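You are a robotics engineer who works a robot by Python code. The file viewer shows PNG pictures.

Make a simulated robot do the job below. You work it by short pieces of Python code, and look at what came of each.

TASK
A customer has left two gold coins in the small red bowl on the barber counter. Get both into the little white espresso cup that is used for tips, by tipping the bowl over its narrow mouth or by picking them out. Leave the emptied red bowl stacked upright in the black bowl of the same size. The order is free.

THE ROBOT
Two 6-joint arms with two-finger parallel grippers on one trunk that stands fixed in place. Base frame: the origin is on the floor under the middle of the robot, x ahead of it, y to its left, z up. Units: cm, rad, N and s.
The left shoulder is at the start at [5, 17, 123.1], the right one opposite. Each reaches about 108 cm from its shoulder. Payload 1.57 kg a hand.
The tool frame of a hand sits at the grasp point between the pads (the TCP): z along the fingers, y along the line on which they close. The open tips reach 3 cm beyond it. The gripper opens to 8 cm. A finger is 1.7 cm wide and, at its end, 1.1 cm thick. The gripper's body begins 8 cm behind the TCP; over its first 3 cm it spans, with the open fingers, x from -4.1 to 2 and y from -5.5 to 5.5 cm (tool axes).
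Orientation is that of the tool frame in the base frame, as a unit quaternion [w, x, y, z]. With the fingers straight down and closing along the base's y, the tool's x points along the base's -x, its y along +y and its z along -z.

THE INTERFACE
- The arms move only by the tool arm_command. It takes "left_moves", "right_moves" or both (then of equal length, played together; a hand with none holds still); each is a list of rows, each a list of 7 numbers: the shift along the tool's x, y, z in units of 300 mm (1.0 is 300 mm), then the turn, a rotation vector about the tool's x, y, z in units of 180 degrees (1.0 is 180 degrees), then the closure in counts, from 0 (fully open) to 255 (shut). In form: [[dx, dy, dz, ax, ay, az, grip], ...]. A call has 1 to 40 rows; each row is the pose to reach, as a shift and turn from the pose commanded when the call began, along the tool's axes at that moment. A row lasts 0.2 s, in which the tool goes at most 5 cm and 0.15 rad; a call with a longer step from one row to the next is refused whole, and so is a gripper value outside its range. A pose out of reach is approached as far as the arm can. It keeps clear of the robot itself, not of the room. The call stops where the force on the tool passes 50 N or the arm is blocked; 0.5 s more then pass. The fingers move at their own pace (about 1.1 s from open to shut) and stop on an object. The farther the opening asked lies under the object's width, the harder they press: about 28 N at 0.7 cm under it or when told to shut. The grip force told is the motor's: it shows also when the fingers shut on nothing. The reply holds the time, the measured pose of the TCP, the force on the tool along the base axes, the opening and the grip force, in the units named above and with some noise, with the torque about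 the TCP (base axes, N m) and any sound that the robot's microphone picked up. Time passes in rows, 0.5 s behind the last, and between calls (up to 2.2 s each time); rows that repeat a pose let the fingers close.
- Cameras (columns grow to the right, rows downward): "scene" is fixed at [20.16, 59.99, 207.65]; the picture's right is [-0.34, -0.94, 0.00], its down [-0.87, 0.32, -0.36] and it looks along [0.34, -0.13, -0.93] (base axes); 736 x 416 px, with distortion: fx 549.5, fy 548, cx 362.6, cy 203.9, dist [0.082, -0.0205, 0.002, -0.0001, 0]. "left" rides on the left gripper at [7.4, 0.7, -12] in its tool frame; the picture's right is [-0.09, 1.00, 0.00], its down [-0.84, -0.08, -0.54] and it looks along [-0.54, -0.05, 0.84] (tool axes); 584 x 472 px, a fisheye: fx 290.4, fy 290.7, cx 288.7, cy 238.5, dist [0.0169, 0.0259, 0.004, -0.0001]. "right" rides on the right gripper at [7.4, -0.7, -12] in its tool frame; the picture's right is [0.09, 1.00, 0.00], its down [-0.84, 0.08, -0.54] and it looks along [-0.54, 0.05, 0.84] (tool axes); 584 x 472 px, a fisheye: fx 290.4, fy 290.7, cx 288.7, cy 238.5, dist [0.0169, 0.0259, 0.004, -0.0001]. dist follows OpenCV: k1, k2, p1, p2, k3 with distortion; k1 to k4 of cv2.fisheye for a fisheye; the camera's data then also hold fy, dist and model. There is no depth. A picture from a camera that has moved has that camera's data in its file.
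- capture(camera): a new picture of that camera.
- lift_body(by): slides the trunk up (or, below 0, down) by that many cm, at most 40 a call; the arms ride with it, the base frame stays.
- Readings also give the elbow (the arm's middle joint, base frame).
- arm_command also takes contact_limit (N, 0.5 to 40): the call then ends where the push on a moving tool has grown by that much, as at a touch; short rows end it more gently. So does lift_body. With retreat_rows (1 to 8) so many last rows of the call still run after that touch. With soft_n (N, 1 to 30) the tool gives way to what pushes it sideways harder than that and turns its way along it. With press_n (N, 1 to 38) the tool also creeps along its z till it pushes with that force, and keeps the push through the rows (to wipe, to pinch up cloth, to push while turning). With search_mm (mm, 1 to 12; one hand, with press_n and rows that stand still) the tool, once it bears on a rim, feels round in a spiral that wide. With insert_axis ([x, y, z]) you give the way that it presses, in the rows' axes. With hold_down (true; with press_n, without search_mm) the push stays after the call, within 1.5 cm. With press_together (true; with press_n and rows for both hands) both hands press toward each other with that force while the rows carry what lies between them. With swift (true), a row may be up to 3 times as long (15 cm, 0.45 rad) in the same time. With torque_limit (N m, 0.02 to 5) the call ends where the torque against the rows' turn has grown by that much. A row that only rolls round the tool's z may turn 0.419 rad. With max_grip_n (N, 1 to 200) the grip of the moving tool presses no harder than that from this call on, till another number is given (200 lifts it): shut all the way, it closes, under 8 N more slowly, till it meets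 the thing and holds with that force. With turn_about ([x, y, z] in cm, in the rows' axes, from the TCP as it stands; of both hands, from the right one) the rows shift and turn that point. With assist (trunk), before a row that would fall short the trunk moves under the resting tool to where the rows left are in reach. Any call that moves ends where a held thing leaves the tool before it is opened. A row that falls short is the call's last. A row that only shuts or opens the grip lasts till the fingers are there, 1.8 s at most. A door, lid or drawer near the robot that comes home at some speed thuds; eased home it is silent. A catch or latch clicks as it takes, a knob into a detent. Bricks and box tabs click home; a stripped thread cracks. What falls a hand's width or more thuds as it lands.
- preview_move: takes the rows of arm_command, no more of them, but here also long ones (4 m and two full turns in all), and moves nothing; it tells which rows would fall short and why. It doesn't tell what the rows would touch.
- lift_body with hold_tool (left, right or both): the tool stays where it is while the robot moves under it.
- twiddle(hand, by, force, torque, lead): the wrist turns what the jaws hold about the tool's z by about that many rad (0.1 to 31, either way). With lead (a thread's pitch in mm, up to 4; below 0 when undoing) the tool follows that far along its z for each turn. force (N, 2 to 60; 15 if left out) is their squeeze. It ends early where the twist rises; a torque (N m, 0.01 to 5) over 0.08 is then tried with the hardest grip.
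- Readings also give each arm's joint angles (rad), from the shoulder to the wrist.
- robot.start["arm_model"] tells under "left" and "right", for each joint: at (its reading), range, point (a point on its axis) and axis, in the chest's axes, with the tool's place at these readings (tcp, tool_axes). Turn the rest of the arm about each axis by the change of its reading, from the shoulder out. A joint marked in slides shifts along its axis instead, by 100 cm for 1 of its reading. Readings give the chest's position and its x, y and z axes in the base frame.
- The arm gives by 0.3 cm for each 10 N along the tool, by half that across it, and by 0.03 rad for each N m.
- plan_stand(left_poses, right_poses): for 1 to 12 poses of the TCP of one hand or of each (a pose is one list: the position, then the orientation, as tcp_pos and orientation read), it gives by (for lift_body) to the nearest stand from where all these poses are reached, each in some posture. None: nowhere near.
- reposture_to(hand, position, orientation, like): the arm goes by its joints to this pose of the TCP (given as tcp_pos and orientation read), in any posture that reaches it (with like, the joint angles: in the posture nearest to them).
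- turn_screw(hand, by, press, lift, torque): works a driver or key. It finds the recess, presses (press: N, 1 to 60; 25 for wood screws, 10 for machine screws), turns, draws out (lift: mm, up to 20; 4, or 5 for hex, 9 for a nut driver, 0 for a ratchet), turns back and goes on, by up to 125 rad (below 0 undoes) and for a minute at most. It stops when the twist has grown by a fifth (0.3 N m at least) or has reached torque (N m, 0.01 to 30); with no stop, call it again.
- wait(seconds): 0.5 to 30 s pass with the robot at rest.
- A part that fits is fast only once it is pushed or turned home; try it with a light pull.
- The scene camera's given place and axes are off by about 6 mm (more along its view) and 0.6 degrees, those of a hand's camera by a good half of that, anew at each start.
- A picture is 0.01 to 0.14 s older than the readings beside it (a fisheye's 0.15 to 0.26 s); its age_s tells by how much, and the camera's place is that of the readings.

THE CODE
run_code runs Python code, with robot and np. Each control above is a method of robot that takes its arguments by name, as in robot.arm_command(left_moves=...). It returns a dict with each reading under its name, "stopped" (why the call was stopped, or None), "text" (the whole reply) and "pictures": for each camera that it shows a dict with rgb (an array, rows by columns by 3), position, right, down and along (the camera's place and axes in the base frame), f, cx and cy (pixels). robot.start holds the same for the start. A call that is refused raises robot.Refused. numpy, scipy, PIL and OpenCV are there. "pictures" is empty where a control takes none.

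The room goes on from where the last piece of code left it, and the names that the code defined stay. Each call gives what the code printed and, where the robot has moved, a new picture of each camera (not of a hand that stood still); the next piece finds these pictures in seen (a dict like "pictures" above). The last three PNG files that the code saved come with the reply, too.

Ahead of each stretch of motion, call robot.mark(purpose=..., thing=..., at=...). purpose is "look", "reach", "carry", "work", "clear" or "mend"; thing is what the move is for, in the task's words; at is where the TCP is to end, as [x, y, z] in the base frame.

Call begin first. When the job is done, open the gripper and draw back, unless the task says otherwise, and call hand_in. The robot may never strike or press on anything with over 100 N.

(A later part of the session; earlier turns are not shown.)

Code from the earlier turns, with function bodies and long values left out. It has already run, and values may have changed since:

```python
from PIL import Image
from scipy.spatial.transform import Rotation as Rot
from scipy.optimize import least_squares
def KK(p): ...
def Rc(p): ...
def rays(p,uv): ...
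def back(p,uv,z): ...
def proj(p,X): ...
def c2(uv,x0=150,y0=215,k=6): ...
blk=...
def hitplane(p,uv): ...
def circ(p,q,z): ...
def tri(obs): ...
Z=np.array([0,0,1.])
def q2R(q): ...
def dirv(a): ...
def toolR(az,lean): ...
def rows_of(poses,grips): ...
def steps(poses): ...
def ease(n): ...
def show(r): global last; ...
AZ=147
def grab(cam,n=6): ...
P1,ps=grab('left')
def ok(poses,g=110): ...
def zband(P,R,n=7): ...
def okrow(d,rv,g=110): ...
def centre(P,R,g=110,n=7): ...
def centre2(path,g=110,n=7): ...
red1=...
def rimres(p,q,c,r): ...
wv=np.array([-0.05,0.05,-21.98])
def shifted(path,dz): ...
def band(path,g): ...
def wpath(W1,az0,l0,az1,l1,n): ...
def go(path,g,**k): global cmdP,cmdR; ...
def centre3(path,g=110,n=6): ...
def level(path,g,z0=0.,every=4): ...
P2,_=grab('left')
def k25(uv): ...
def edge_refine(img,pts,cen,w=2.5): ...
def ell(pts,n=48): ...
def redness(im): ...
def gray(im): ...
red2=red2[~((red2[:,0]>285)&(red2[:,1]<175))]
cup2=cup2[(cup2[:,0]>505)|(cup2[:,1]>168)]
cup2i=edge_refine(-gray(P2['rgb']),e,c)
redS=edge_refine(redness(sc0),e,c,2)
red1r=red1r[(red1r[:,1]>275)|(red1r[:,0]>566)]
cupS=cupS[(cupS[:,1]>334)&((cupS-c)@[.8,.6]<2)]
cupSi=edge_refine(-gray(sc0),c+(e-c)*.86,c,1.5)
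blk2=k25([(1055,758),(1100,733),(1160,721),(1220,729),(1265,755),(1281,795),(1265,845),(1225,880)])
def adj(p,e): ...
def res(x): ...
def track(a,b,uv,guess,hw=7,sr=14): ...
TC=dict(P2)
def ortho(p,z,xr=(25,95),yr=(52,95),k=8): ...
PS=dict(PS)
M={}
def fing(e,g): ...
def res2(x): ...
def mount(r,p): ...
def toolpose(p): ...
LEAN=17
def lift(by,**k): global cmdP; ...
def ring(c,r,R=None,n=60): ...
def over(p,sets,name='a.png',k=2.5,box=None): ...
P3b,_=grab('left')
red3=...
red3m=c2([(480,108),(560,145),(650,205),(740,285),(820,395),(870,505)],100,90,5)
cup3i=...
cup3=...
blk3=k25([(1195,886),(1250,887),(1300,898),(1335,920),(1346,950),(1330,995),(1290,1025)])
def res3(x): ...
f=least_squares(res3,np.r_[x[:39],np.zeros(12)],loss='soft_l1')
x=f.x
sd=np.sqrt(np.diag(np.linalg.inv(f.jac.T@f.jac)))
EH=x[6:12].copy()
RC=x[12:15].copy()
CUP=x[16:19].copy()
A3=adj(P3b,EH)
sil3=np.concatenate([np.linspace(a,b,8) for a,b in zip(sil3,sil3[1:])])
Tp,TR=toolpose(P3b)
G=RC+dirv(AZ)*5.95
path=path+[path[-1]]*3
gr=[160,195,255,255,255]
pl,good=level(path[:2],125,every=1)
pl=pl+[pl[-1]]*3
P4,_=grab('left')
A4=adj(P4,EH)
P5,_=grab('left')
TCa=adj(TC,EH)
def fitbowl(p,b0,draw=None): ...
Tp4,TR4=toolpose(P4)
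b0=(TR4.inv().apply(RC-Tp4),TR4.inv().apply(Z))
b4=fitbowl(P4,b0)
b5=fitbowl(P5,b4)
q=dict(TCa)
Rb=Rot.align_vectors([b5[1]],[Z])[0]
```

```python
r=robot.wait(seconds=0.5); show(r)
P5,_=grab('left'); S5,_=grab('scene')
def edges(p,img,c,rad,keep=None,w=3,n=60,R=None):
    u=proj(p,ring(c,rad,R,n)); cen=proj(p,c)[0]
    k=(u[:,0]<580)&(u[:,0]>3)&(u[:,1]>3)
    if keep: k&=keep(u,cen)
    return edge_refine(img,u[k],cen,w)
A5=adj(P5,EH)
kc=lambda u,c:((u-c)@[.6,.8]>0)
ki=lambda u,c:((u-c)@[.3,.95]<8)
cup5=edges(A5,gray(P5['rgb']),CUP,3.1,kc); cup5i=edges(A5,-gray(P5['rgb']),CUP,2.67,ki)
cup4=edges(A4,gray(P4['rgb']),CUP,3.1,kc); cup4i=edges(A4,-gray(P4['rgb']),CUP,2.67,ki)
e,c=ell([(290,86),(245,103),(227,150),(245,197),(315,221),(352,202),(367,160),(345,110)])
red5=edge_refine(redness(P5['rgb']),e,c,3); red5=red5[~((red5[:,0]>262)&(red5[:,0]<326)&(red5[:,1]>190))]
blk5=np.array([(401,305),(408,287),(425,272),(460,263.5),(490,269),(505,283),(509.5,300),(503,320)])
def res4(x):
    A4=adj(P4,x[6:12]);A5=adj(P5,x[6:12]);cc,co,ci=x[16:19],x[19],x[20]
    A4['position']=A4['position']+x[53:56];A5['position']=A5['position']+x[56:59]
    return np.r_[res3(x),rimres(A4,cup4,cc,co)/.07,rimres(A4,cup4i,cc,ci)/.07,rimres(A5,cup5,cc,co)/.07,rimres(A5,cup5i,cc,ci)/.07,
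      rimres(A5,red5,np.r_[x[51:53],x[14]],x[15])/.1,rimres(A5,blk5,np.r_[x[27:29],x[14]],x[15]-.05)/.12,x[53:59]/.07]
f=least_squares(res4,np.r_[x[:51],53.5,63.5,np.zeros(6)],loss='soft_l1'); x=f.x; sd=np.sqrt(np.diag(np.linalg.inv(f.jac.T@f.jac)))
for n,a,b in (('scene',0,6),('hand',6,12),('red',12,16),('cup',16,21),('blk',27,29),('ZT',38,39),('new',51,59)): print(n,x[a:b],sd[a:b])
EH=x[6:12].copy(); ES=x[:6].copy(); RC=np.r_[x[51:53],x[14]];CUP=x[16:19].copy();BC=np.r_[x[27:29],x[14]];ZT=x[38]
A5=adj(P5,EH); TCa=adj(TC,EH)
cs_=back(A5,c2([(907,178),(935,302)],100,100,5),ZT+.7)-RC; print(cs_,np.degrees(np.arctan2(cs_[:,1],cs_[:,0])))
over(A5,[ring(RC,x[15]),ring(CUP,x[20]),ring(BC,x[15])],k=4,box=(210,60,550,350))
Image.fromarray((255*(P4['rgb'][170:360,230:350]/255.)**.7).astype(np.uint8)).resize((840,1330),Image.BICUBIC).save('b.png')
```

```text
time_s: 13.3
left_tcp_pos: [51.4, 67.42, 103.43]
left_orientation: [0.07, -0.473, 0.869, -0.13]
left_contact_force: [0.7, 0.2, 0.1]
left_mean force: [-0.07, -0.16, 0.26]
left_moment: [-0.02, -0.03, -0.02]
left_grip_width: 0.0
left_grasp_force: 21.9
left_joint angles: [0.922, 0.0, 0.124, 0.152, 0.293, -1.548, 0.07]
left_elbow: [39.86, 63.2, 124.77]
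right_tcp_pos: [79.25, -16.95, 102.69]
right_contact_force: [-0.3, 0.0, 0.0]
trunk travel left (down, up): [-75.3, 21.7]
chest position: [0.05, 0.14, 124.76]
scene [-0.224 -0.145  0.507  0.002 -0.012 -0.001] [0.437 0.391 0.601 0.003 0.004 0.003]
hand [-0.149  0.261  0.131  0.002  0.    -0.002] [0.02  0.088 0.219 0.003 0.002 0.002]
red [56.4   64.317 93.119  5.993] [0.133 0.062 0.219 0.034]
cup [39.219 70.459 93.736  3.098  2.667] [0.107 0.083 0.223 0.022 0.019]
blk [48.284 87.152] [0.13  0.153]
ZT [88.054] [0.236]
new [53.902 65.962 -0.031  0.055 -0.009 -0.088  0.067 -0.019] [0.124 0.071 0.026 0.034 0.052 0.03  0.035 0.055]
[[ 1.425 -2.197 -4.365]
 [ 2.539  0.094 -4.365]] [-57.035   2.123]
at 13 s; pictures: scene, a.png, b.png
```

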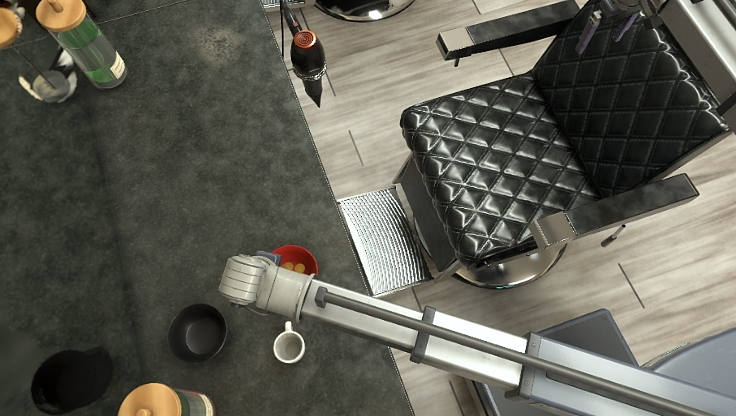

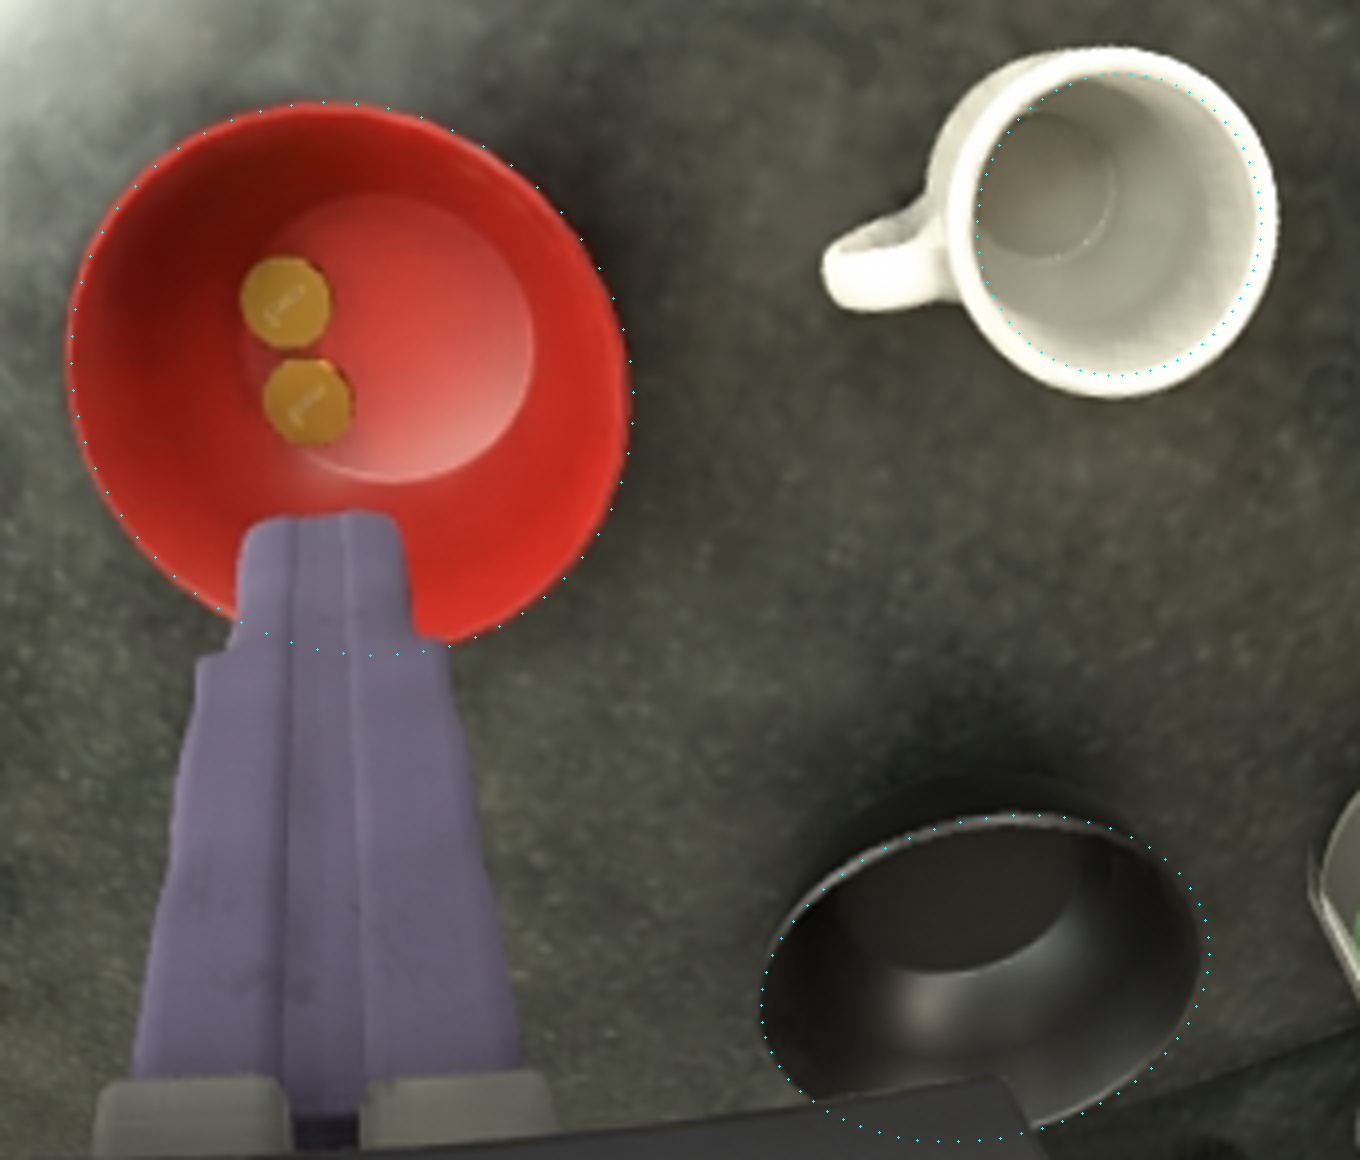

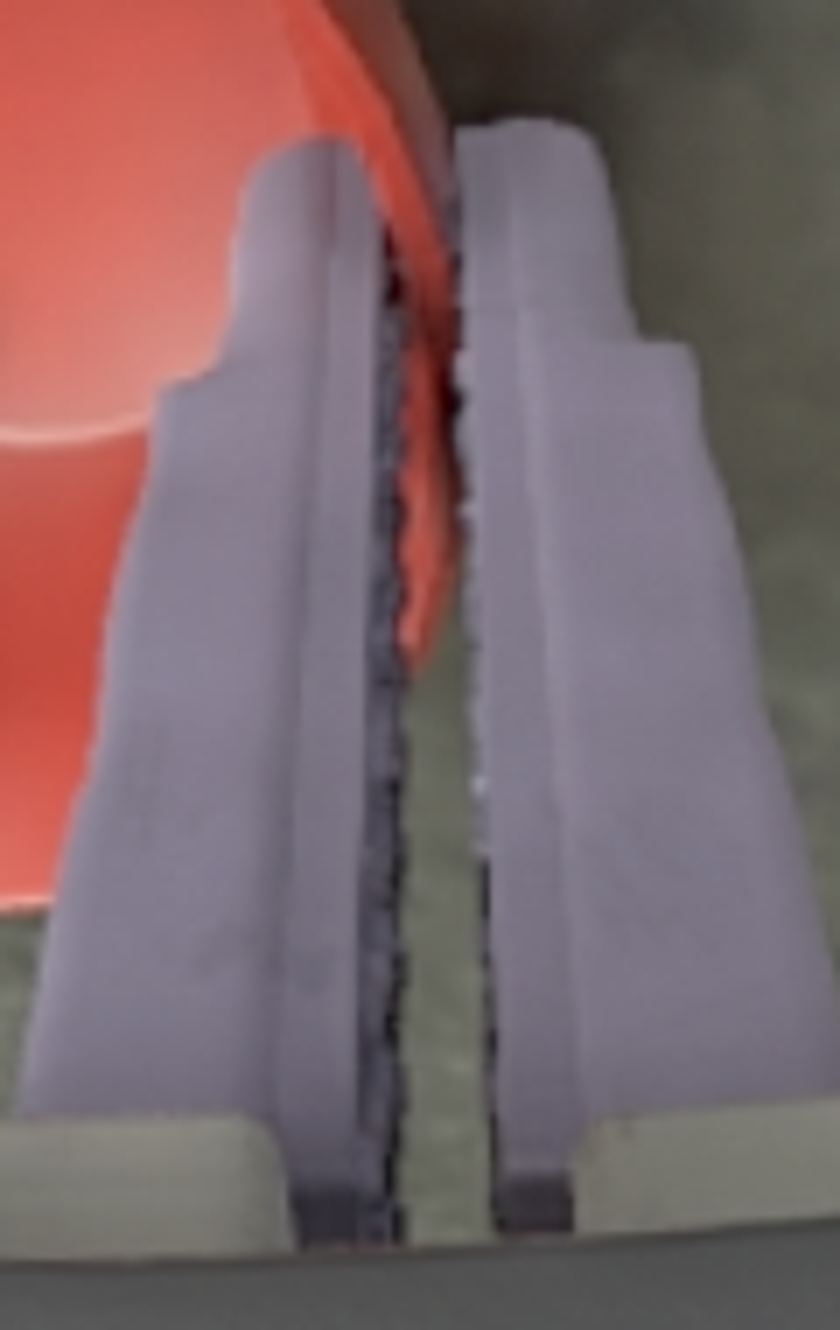

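```python
cmdP=np.array(r['left_tcp_pos']); cmdR=q2R(r['left_orientation'])
LEAN=22
G=RC+dirv(AZ)*(5.59+.65)
path=wpath(G+toolR(AZ,LEAN).apply(wv),AZ,17,AZ,LEAN,4)
pl,good=level(path,157,every=1)
assert len(good)>=5
robot.mark(purpose='mend',thing='small red bowl',at=[float(G[0]),float(G[1]),92.1])
r=go(pl,157)
assert r['stopped'] is None and 'out of reach' not in r['text'] and r['left_grip_width']>2.8
e=np.array(r['left_tcp_pos'])-G; print('radial err',e@dirv(AZ)); assert abs(e@dirv(AZ))<.3
r=lift(RC[2]-1.02-r['left_tcp_pos'][2])
P6,_=grab('left');A6=adj(P6,EH);print(toolpose(P6)[0])
over(A6,[ring(RC,5.99),ring(CUP,2.67)],k=2.5)
```

```text
off [-0.025  0.     0.     0.025] good [-0.25, -0.2, -0.15, -0.1, -0.05, -0.0, 0.05, 0.1, 0.15, 0.2]
time_s: 14.4
left_tcp_pos: [48.79, 69.5, 104.19]
left_orientation: [0.094, -0.467, 0.863, -0.167]
left_contact_force: [0.7, 0.2, -0.2]
left_moment: [-0.01, 0.02, 0.01]
left_grip_width: 3.07
left_grasp_force: 0.0
left_joint angles: [0.997, 0.0, 0.124, 0.152, 0.384, -1.567, -0.005]
left_elbow: [36.28, 65.44, 124.59]
right_tcp_pos: [79.24, -16.95, 102.7]
right_contact_force: [-0.6, -0.9, 0.7]
left joints allow a turn about the tool's z of: [2.967, -2.967]
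trunk travel left (down, up): [-75.3, 21.7]
chest position: [0.04, 0.15, 124.76]
cmd [ 48.669  69.36  104.077] err [0.121 0.14  0.113] [ 0.004 -0.005 -0.002]
radial err -0.025577758831662117
time_s: 16.3
left_tcp_pos: [48.82, 69.51, 92.13]
left_orientation: [0.093, -0.468, 0.863, -0.166]
left_contact_force: [-0.2, -0.6, 0.0]
left_moment: [-0.02, -0.01, 0.04]
left_grip_width: 3.07
left_grasp_force: 0.1
left_joint angles: [0.997, 0.0, 0.124, 0.152, 0.382, -1.566, -0.003]
left_elbow: [36.56, 65.49, 112.89]
right_tcp_pos: [79.31, -16.97, 90.44]
right_contact_force: [0.5, 0.1, 0.5]
trunk travel left (down, up): [-63.2, 33.8]
chest position: [-0.05, 0.03, 112.53]
[48.739 69.519 92.147]
at 16 s; pictures: scene, right, left, a.png
```

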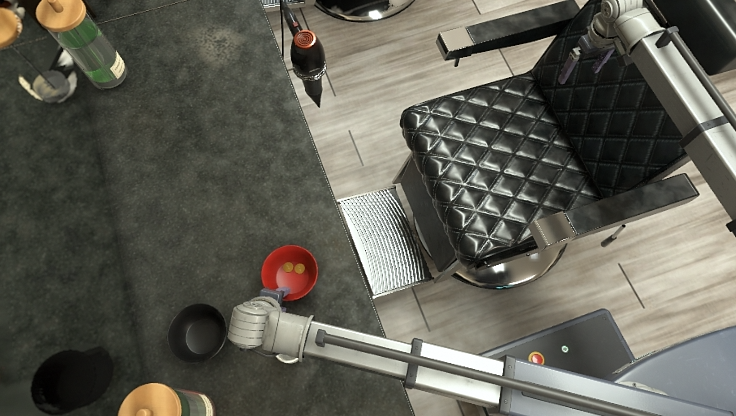

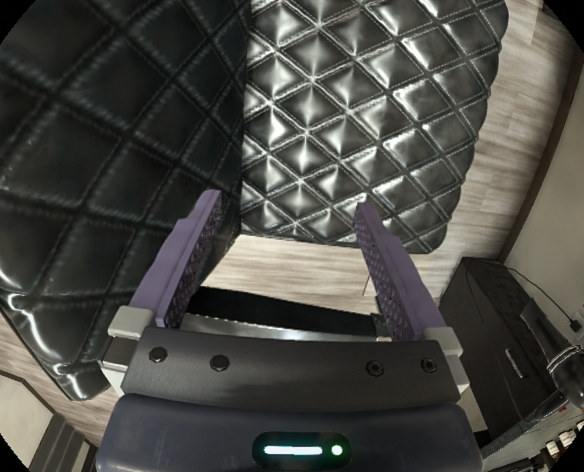

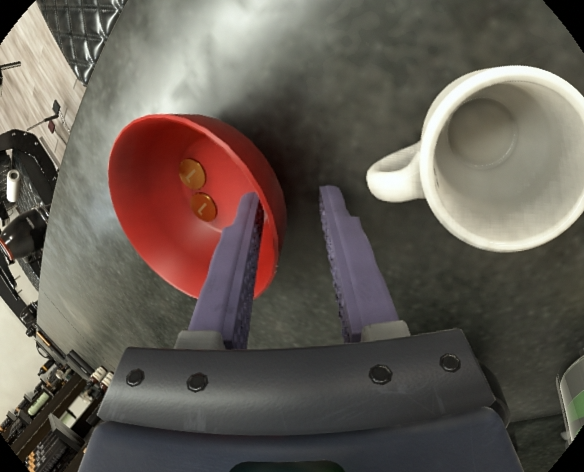

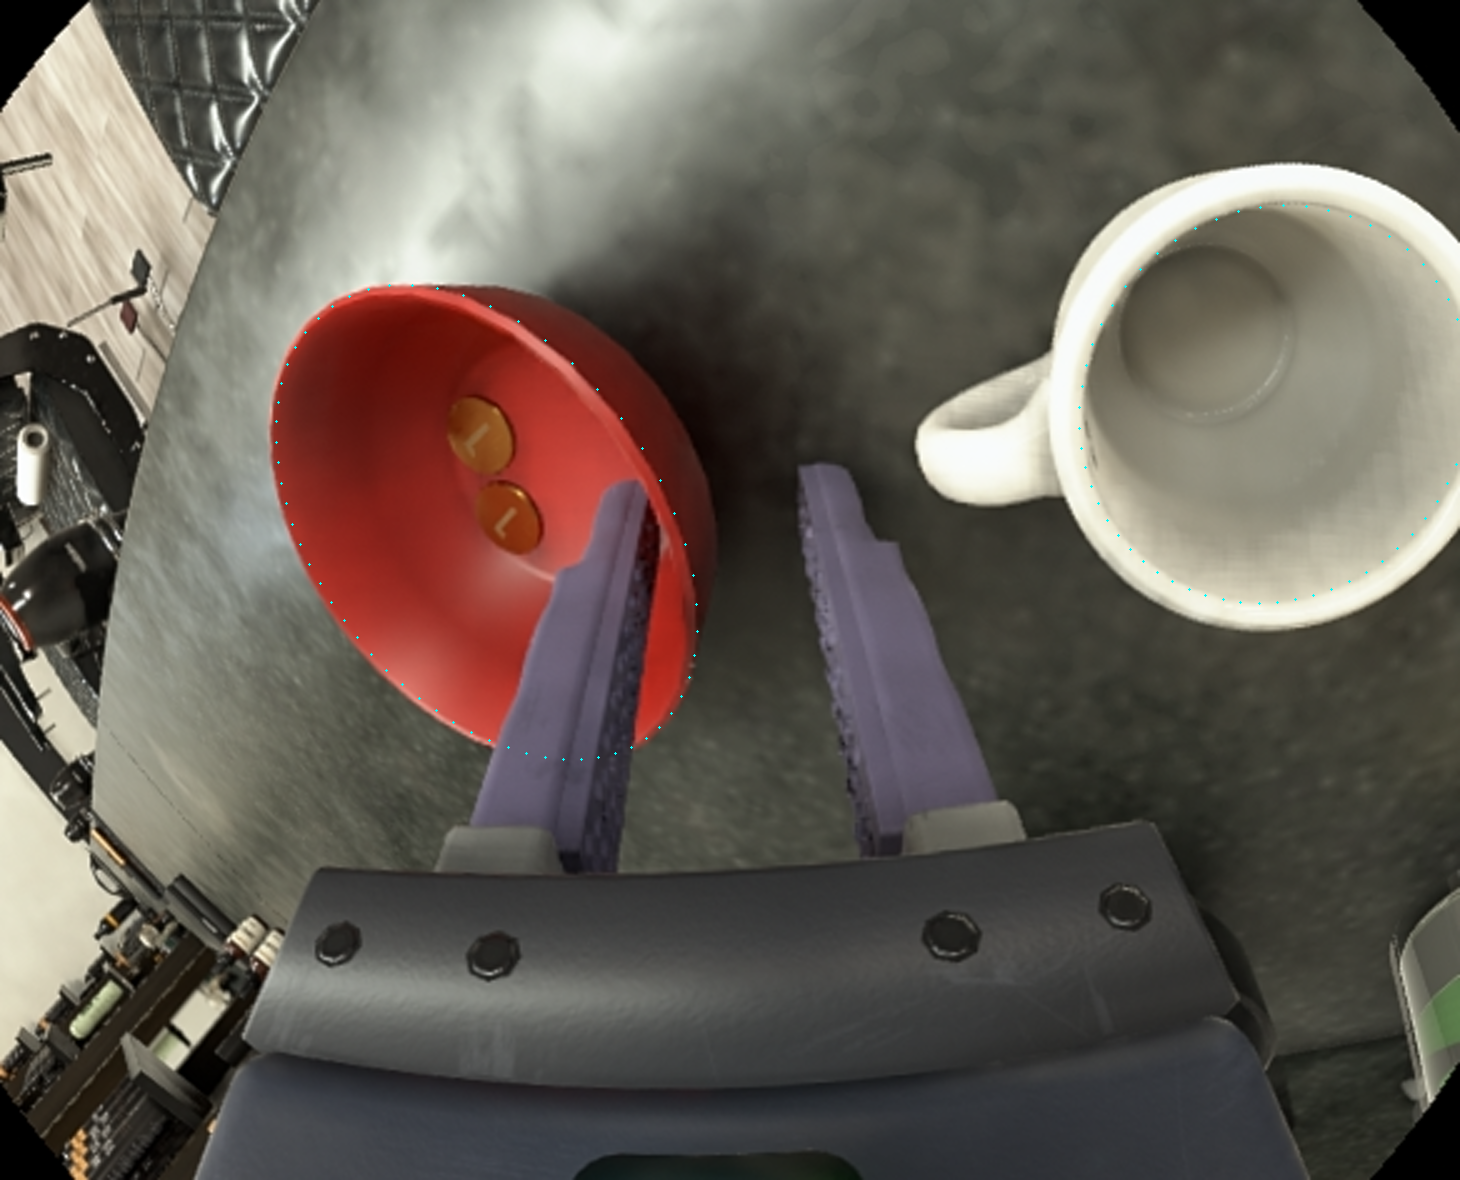

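```python
cmdP=np.array(r['left_tcp_pos'])
G=RC+dirv(AZ)*5.55
path=wpath(G+toolR(AZ,LEAN).apply(wv),AZ,LEAN,AZ,LEAN,2)
pl,good=level(path,157,every=1); pl=pl+[pl[-1]]*3
assert len(good)>=5
robot.mark(purpose='mend',thing='small red bowl',at=[float(G[0]),float(G[1]),92.1])
r=go(pl,[185,210,255,255,255])
P7,_=grab('left'); Tp7,TR7=toolpose(P7)
b7=fitbowl(P7,(TR7.inv().apply(RC-Tp7),TR7.inv().apply(Z)))
robot.mark(purpose='carry',thing='small red bowl',at=[float(G[0]),float(G[1]),93.6])
r=lift(1.5)
P8,_=grab('left'); b8=fitbowl(P8,b7)
r=robot.wait(seconds=1.0); show(r)
P9,_=grab('left'); b9=fitbowl(P9,b8)
Image.fromarray(np.hstack([p['rgb'][100:330,95:340] for p in (P7,P8,P9)])).resize((735*2,460),Image.BICUBIC).save('a.png')
```

```text
off [-0.025  0.013] good [-0.3, -0.25, -0.2, -0.15, -0.1, -0.05, -0.0, 0.05, 0.1, 0.15, 0.2, 0.25, 0.3]
time_s: 17.8
left_tcp_pos: [49.21, 69.05, 92.12]
left_orientation: [0.093, -0.468, 0.863, -0.166]
left_contact_force: [-0.5, 0.7, 2.0]
left_mean force: [0.08, 0.24, 2.63]
left_moment: [0.01, -0.04, 0.01]
left_grip_width: 0.71
left_grasp_force: 28.3
left_joint angles: [0.986, 0.0, 0.124, 0.152, 0.382, -1.562, 0.007]
left_elbow: [36.45, 64.87, 112.65]
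right_tcp_pos: [79.31, -16.98, 90.44]
right_contact_force: [-0.7, -0.4, 0.5]
left joints allow a turn about the tool's z of: [2.967, -2.967]
trunk travel left (down, up): [-63.2, 33.8]
chest position: [-0.05, 0.02, 112.53]
cmd [49.247 68.984 92.143] err [-0.037  0.066 -0.023] [ 0.005 -0.002 -0.   ]
bowl in tool (array([-0.123, -5.681,  1.259]), array([-0.   , -0.35 , -0.937])) rms 0.02556401897691868
time_s: 18.7
left_tcp_pos: [49.15, 68.94, 93.56]
left_orientation: [0.091, -0.468, 0.863, -0.165]
left_contact_force: [-0.9, 0.7, 0.5]
left_moment: [0.01, 0.06, 0.0]
left_grip_width: 0.71
left_grasp_force: 28.0
left_joint angles: [0.986, 0.0, 0.124, 0.152, 0.38, -1.564, 0.007]
left_elbow: [36.77, 65.02, 114.23]
right_tcp_pos: [79.24, -16.88, 92.2]
right_contact_force: [0.2, -0.8, 0.7]
trunk travel left (down, up): [-64.7, 32.3]
chest position: [0.04, 0.07, 114.07]
bowl in tool (array([-0.112, -5.578,  1.152]), array([-0.007, -0.348, -0.937])) rms 0.019058161817772173
time_s: 19.7
left_tcp_pos: [49.14, 68.94, 93.57]
left_orientation: [0.091, -0.468, 0.863, -0.165]
left_contact_force: [-0.5, -0.9, -0.6]
left_mean force: [-0.1, -0.16, -0.62]
left_moment: [0.06, 0.07, 0.01]
left_grip_width: 0.71
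left_grasp_force: 28.0
left_joint angles: [0.986, 0.0, 0.124, 0.152, 0.38, -1.564, 0.007]
left_elbow: [36.77, 65.02, 114.23]
right_tcp_pos: [79.24, -16.87, 92.2]
right_contact_force: [-0.3, -1.0, 0.2]
trunk travel left (down, up): [-64.7, 32.3]
chest position: [0.04, 0.06, 114.07]
bowl in tool (array([-0.117, -5.594,  1.17 ]), array([-0.007, -0.348, -0.937])) rms 0.01615455599648443
at 20 s; pictures: scene, right, left, a.png
```

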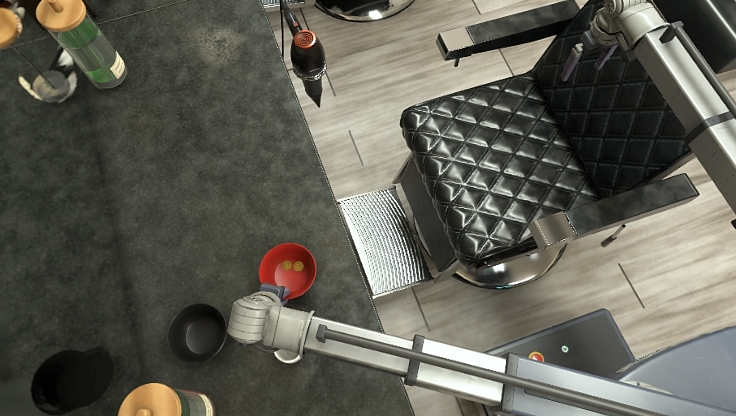

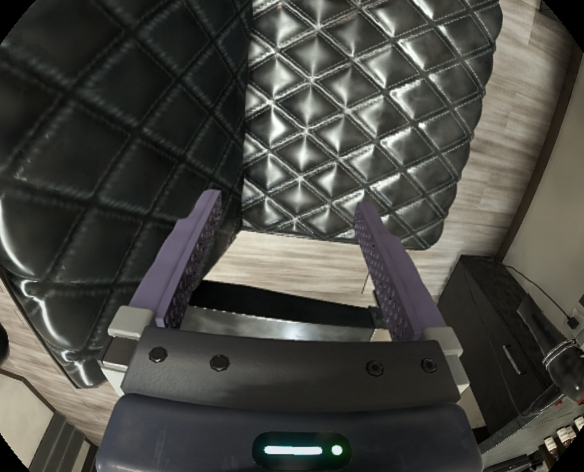

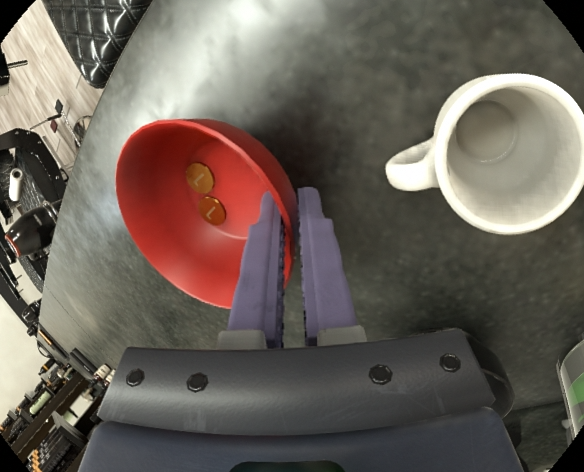

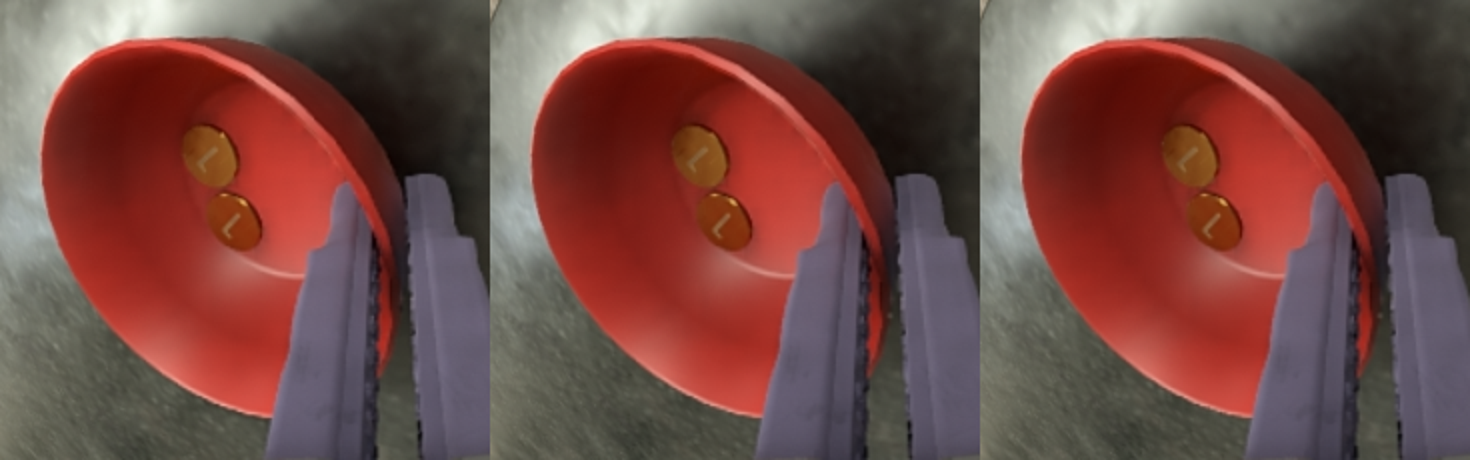

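```python
bc=np.array([-.12,-5.65,1.2]); bn=np.array([-.004,-.349,-.937]); bn/=np.linalg.norm(bn)
bu=np.cross(bn,[1,0,0]); bu/=np.linalg.norm(bu); print(bu)
Rb=Rot.align_vectors([bn],[Z])[0]
prof=[(0,6.0),(1,5.74),(2,5.46),(2.6,5.27),(3.5,4.78),(4.3,4.35),(5.07,3.9)]
BP=np.vstack([ring(bc-bn*d,r_,Rb,48) for d,r_ in prof])
LIP=bc+bu*5.85; L0=20.4
def clear(P,R):
    X=P+R.apply(BP); out=[X[:,2].min()-ZT]
    for c,rad in ((CUP,3.1),(CUP+dirv(-19)*4.3-Z*.7,1.2),(BC,6.0)):
        dr=np.linalg.norm(X[:,:2]-c[:2],axis=1)-rad; dz=X[:,2]-c[2]
        out.append(np.where((dr<0)&(dz<0),np.maximum(dr,dz),np.hypot(dr.clip(0),dz.clip(0))).min())
    return np.array(out)
cmdP=np.array(r['left_tcp_pos'])
U=dirv(AZ+180); LT_=CUP-U*1.0
def carry(h,th1=74,n=30):
    W0=cmdP+cmdR.apply(wv); lip0=cmdP+cmdR.apply(LIP); out=[]
    for i in range(1,n+1):
        t=i/n; a=1-(1-t)**3*(1+3*t); a=.5*a+.5*t*t*(3-2*t); s_=min(1,t/.85); b=s_*s_*(3-2*s_)
        R=toolR(AZ,LEAN+(L0-th1-LEAN)*a); P=lip0+(LT_-lip0)*b-R.apply(LIP); P[2]=W0[2]+h-R.apply(wv)[2]
        out.append((P,R))
    return out
for h in (7,8,9,10,11):
    pa=carry(h); print(h,np.min([clear(*p) for p in pa],0),pa[-1][0]+pa[-1][1].apply(LIP),steps(shifted(pa,-h)))
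```

```text
[ 0.    -0.937  0.349]
7 [ 2.62  -2.309 -0.907  6.697] [38.38  71.004 96.963] (np.float64(0.9850845584483005), 0.06962641984980981)
8 [ 3.62  -1.393 -0.878  7.067] [38.38  71.004 97.963] (np.float64(0.9850845584483005), 0.06962641984980981)
9 [ 4.62  -0.724 -0.294  7.468] [38.38  71.004 98.963] (np.float64(0.9850845584483005), 0.06962641984980981)
10 [5.62  0.259 0.653 7.882] [38.38  71.004 99.963] (np.float64(0.9850845584483005), 0.06962641984980981)
11 [6.62  1.192 1.646 8.319] [ 38.38   71.004 100.963] (np.float64(0.9850845584483005), 0.06962641984980981)
at 20 s; pictures: none, as the robot has not moved
```

```python
def carry(h,th1=72,n=32):
    W0=cmdP+cmdR.apply(wv); lip0=cmdP+cmdR.apply(LIP); out=[]
    for i in range(1,n+1):
        t=i/n; a=1-(1-t)**3*(1+3*t); a=.8*a+.2*t*t*(3-2*t); s_=t**1.15; b=s_*s_*(3-2*s_)
        R=toolR(AZ,LEAN+(L0-th1-LEAN)*a); P=lip0+(LT_-lip0)*b-R.apply(LIP); P[2]=W0[2]+h-R.apply(wv)[2]
        out.append((P,R))
    return out
for h in (9,9.5,10,10.5,11):
    pa=carry(h); cl=np.min([clear(*p) for p in pa],0); print(h,cl,pa[-1][0]+pa[-1][1].apply(LIP),steps(shifted(pa,-h)))
    if cl.min()>1.2: break
robot.mark(purpose='carry',thing='small red bowl',at=[float(v) for v in pa[-1][0]])
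r=lift(h)
assert r['stopped'] is None and r['left_grip_width']>.6
cmdP=np.array(r['left_tcp_pos'])
pa=carry(0); print(np.min([clear(*p) for p in pa],0))
pl,good=level(pa,255,every=5)
assert len(good)>=5
r=go(pl+[pl[-1]]*2,255)
def look(name='a.png'):
    global PP,AP
    PP,_=grab('left');AP=adj(PP,EH);T,R=toolpose(PP)
    lip=T+R.apply(LIP); d=lip-CUP; n=R.apply(bn)
    print('lip along/side/up',np.round([d@U,d@np.cross(Z,U),d[2]],2),'tilt',np.degrees(np.arccos(n[2])).round(1),'clear',clear(T,R))
    over(AP,[ring(T+R.apply(bc),5.99,R*Rb),ring(CUP,2.67),[lip,CUP]],name=name,k=4,box=(10,90,320,330))
look()
```

```text
9 [4.619 0.939 0.653 8.204] [38.38  71.004 98.501] (np.float64(0.9064694060514793), 0.06789445838817036)
9.5 [5.119 1.422 1.149 8.399] [38.38  71.004 99.001] (np.float64(0.9064694060514793), 0.06789445838817036)
10 [5.619 1.836 1.647 8.599] [38.38  71.004 99.501] (np.float64(0.9064694060514793), 0.06789445838817036)
time_s: 21.5
left_tcp_pos: [49.21, 69.05, 103.46]
left_orientation: [0.09, -0.469, 0.863, -0.165]
left_contact_force: [-0.9, 0.1, -1.2]
left_moment: [0.0, 0.0, 0.04]
left_grip_width: 0.71
left_grasp_force: 28.0
left_joint angles: [0.986, 0.0, 0.124, 0.152, 0.379, -1.564, 0.007]
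left_elbow: [36.66, 65.05, 124.15]
right_tcp_pos: [79.28, -16.89, 102.11]
right_contact_force: [0.0, 0.8, -0.2]
trunk travel left (down, up): [-74.7, 22.3]
chest position: [0.07, 0.19, 124.13]
[5.509 1.747 1.541 8.49 ]
off [-0.025 -0.012  0.     0.013  0.025  0.038  0.035  0.033  0.03   0.028
  0.025  0.017  0.01   0.002 -0.005 -0.013 -0.005  0.002  0.01   0.017
  0.025  0.023  0.02   0.018  0.015  0.013  0.015  0.018  0.02   0.023
  0.025  0.087] good [-0.2, -0.15, -0.1, -0.05, -0.0, 0.05, 0.1, 0.15, 0.2]
time_s: 28.4
left_tcp_pos: [34.76, 73.39, 110.32]
left_orientation: [-0.207, -0.428, 0.792, 0.382]
left_contact_force: [-0.3, 0.0, -1.2]
left_mean force: [0.03, -0.51, -0.53]
left_moment: [-0.01, 0.01, 0.01]
left_grip_width: 0.71
left_grasp_force: 27.9
left_joint angles: [0.815, 0.0, 0.108, 0.134, -0.894, -1.71, 0.11]
left_elbow: [42.36, 56.49, 124.18]
right_tcp_pos: [79.27, -16.9, 102.12]
right_contact_force: [-0.6, 0.3, -0.6]
left joints allow a turn about the tool's z of: [2.967, -2.793]
trunk travel left (down, up): [-74.7, 22.3]
chest position: [0.07, 0.17, 124.14]
cmd [ 34.647  73.286 110.216] err [0.113 0.104 0.104] [-0.001 -0.001 -0.004]
lip along/side/up [-0.97  0.15  5.92] tilt 72.0 clear [11.349  5.671  7.585 11.736]
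at 28 s; pictures: scene, right, left, a.png
```

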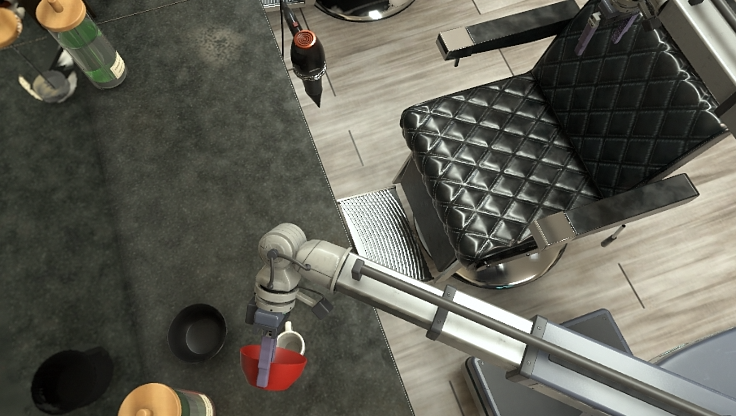

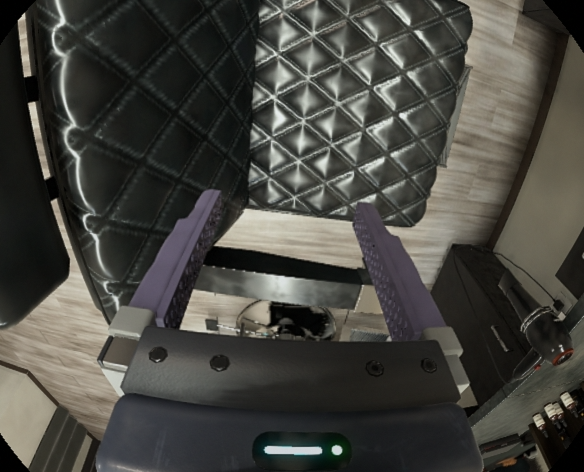

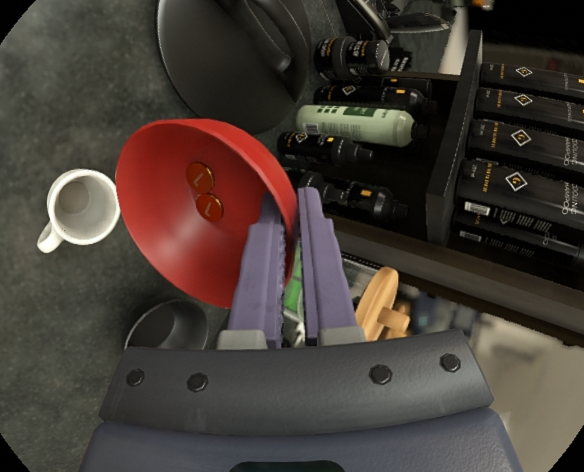

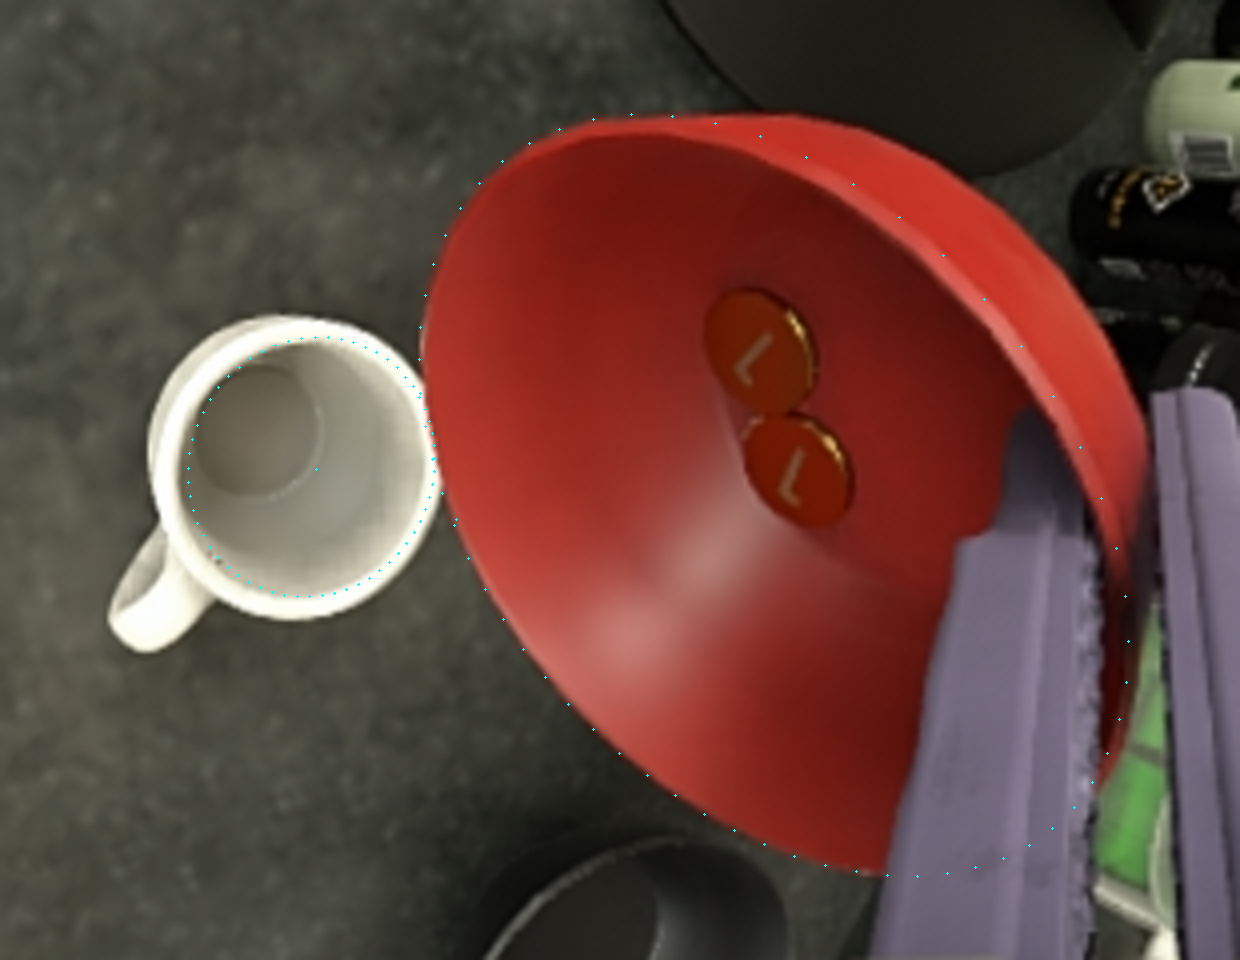

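```python
def cupfit(p):
    e=edges(p,-gray(p['rgb']),CUP,2.67,lambda u,c:u[:,0]<c[0]+8,w=3.5)
    e2=edges(p,gray(p['rgb']),CUP,3.1,lambda u,c:(u[:,1]>c[1]+30)&(u[:,0]>c[0]-20)&(u[:,0]<c[0]+15),w=3.5)
    g=least_squares(lambda a:np.r_[rimres(p,e,CUP+a,2.67)/.08,rimres(p,e2,CUP+a,3.1)/.08,a[2]/.03],np.zeros(3),loss='soft_l1')
    print('cup offset along/side/up',np.round([g.x@U,g.x@np.cross(Z,U),g.x[2]],2)); return g.x
dc=cupfit(AP)
def tip(th0,th1,n,back_=1.0):
    global cmdP
    T,R0=toolpose(grab('left',1)[0]); cmdP=T+R0.apply(LIP)-cmdR.apply(LIP)
    W0=cmdP+cmdR.apply(wv); lip0=cmdP+cmdR.apply(LIP); tgt=CUP+dc-U*back_; out=[]
    ts=np.arange(1,n+1)/n
    for t,e in zip(ts,.5*ts+.5*ease(n)):
        R=toolR(AZ,L0-(th0+(th1-th0)*e)); P=lip0+(tgt-lip0)*min(1,3*t)-R.apply(LIP); P[2]=W0[2]-R.apply(wv)[2]; out.append((P,R))
    pl,good=level(out,255,every=n); assert len(good)>=5
    robot.mark(purpose='work',thing='two gold coins into the espresso cup',at=[float(v) for v in pl[-1][0]])
    return go(pl+[pl[-1]],255)
T,_=toolpose(PP)
robot.mark(purpose='work',thing='two gold coins into the espresso cup',at=[float(v) for v in T-Z*5.0])
r=lift(-5.0); assert r['stopped'] is None
look('b.png'); cupfit(AP)
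r=tip(72,85,10)
look(); cupfit(AP)
```

```text
cup offset along/side/up [ 0.2  -0.04 -0.01]
time_s: 29.6
left_tcp_pos: [34.59, 73.34, 105.44]
left_orientation: [-0.207, -0.428, 0.792, 0.382]
left_contact_force: [-0.2, 0.1, -0.7]
left_moment: [0.0, -0.01, -0.03]
left_grip_width: 0.71
left_grasp_force: 27.8
left_joint angles: [0.815, 0.0, 0.108, 0.134, -0.892, -1.709, 0.11]
left_elbow: [41.96, 56.4, 119.07]
right_tcp_pos: [79.32, -17.01, 97.08]
right_contact_force: [-0.3, -0.2, 0.8]
trunk travel left (down, up): [-69.7, 27.3]
chest position: [0.1, 0.15, 119.11]
lip along/side/up [-0.79  0.23  0.87] tilt 72.0 clear [6.305 0.628 4.031 8.596]
cup offset along/side/up [0.22 0.08 0.01]
off [-0.025 -0.021 -0.017 -0.013 -0.009 -0.004 -0.     0.004  0.008  0.012] good [-0.25, -0.2, -0.15, -0.1, -0.05, -0.0, 0.05, 0.1, 0.15, 0.2, 0.25, 0.3]
time_s: 32.0
left_tcp_pos: [36.62, 71.59, 109.67]
left_orientation: [-0.253, -0.402, 0.743, 0.472]
left_contact_force: [-0.3, 0.6, -0.7]
left_moment: [0.0, 0.01, 0.02]
left_grip_width: 0.71
left_grasp_force: 28.5
left_joint angles: [0.737, 0.0, 0.112, 0.138, -1.117, -1.798, 0.113]
left_elbow: [45.9, 53.98, 119.09]
right_tcp_pos: [79.34, -17.01, 97.06]
right_contact_force: [-0.1, 0.6, 0.4]
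left joints allow a turn about the tool's z of: [2.967, -2.793]
trunk travel left (down, up): [-69.7, 27.3]
chest position: [0.12, 0.15, 119.11]
cmd [ 36.917  71.766 109.604] err [-0.297 -0.176  0.066] [ 0.004  0.    -0.005]
lip along/side/up [-0.94 -0.01  4.52] tilt 85.1 clear [10.05   4.368  6.443 11.013]
cup offset along/side/up [0.15 0.13 0.  ]
at 32 s; pictures: scene, right, left, b.png, a.png
```

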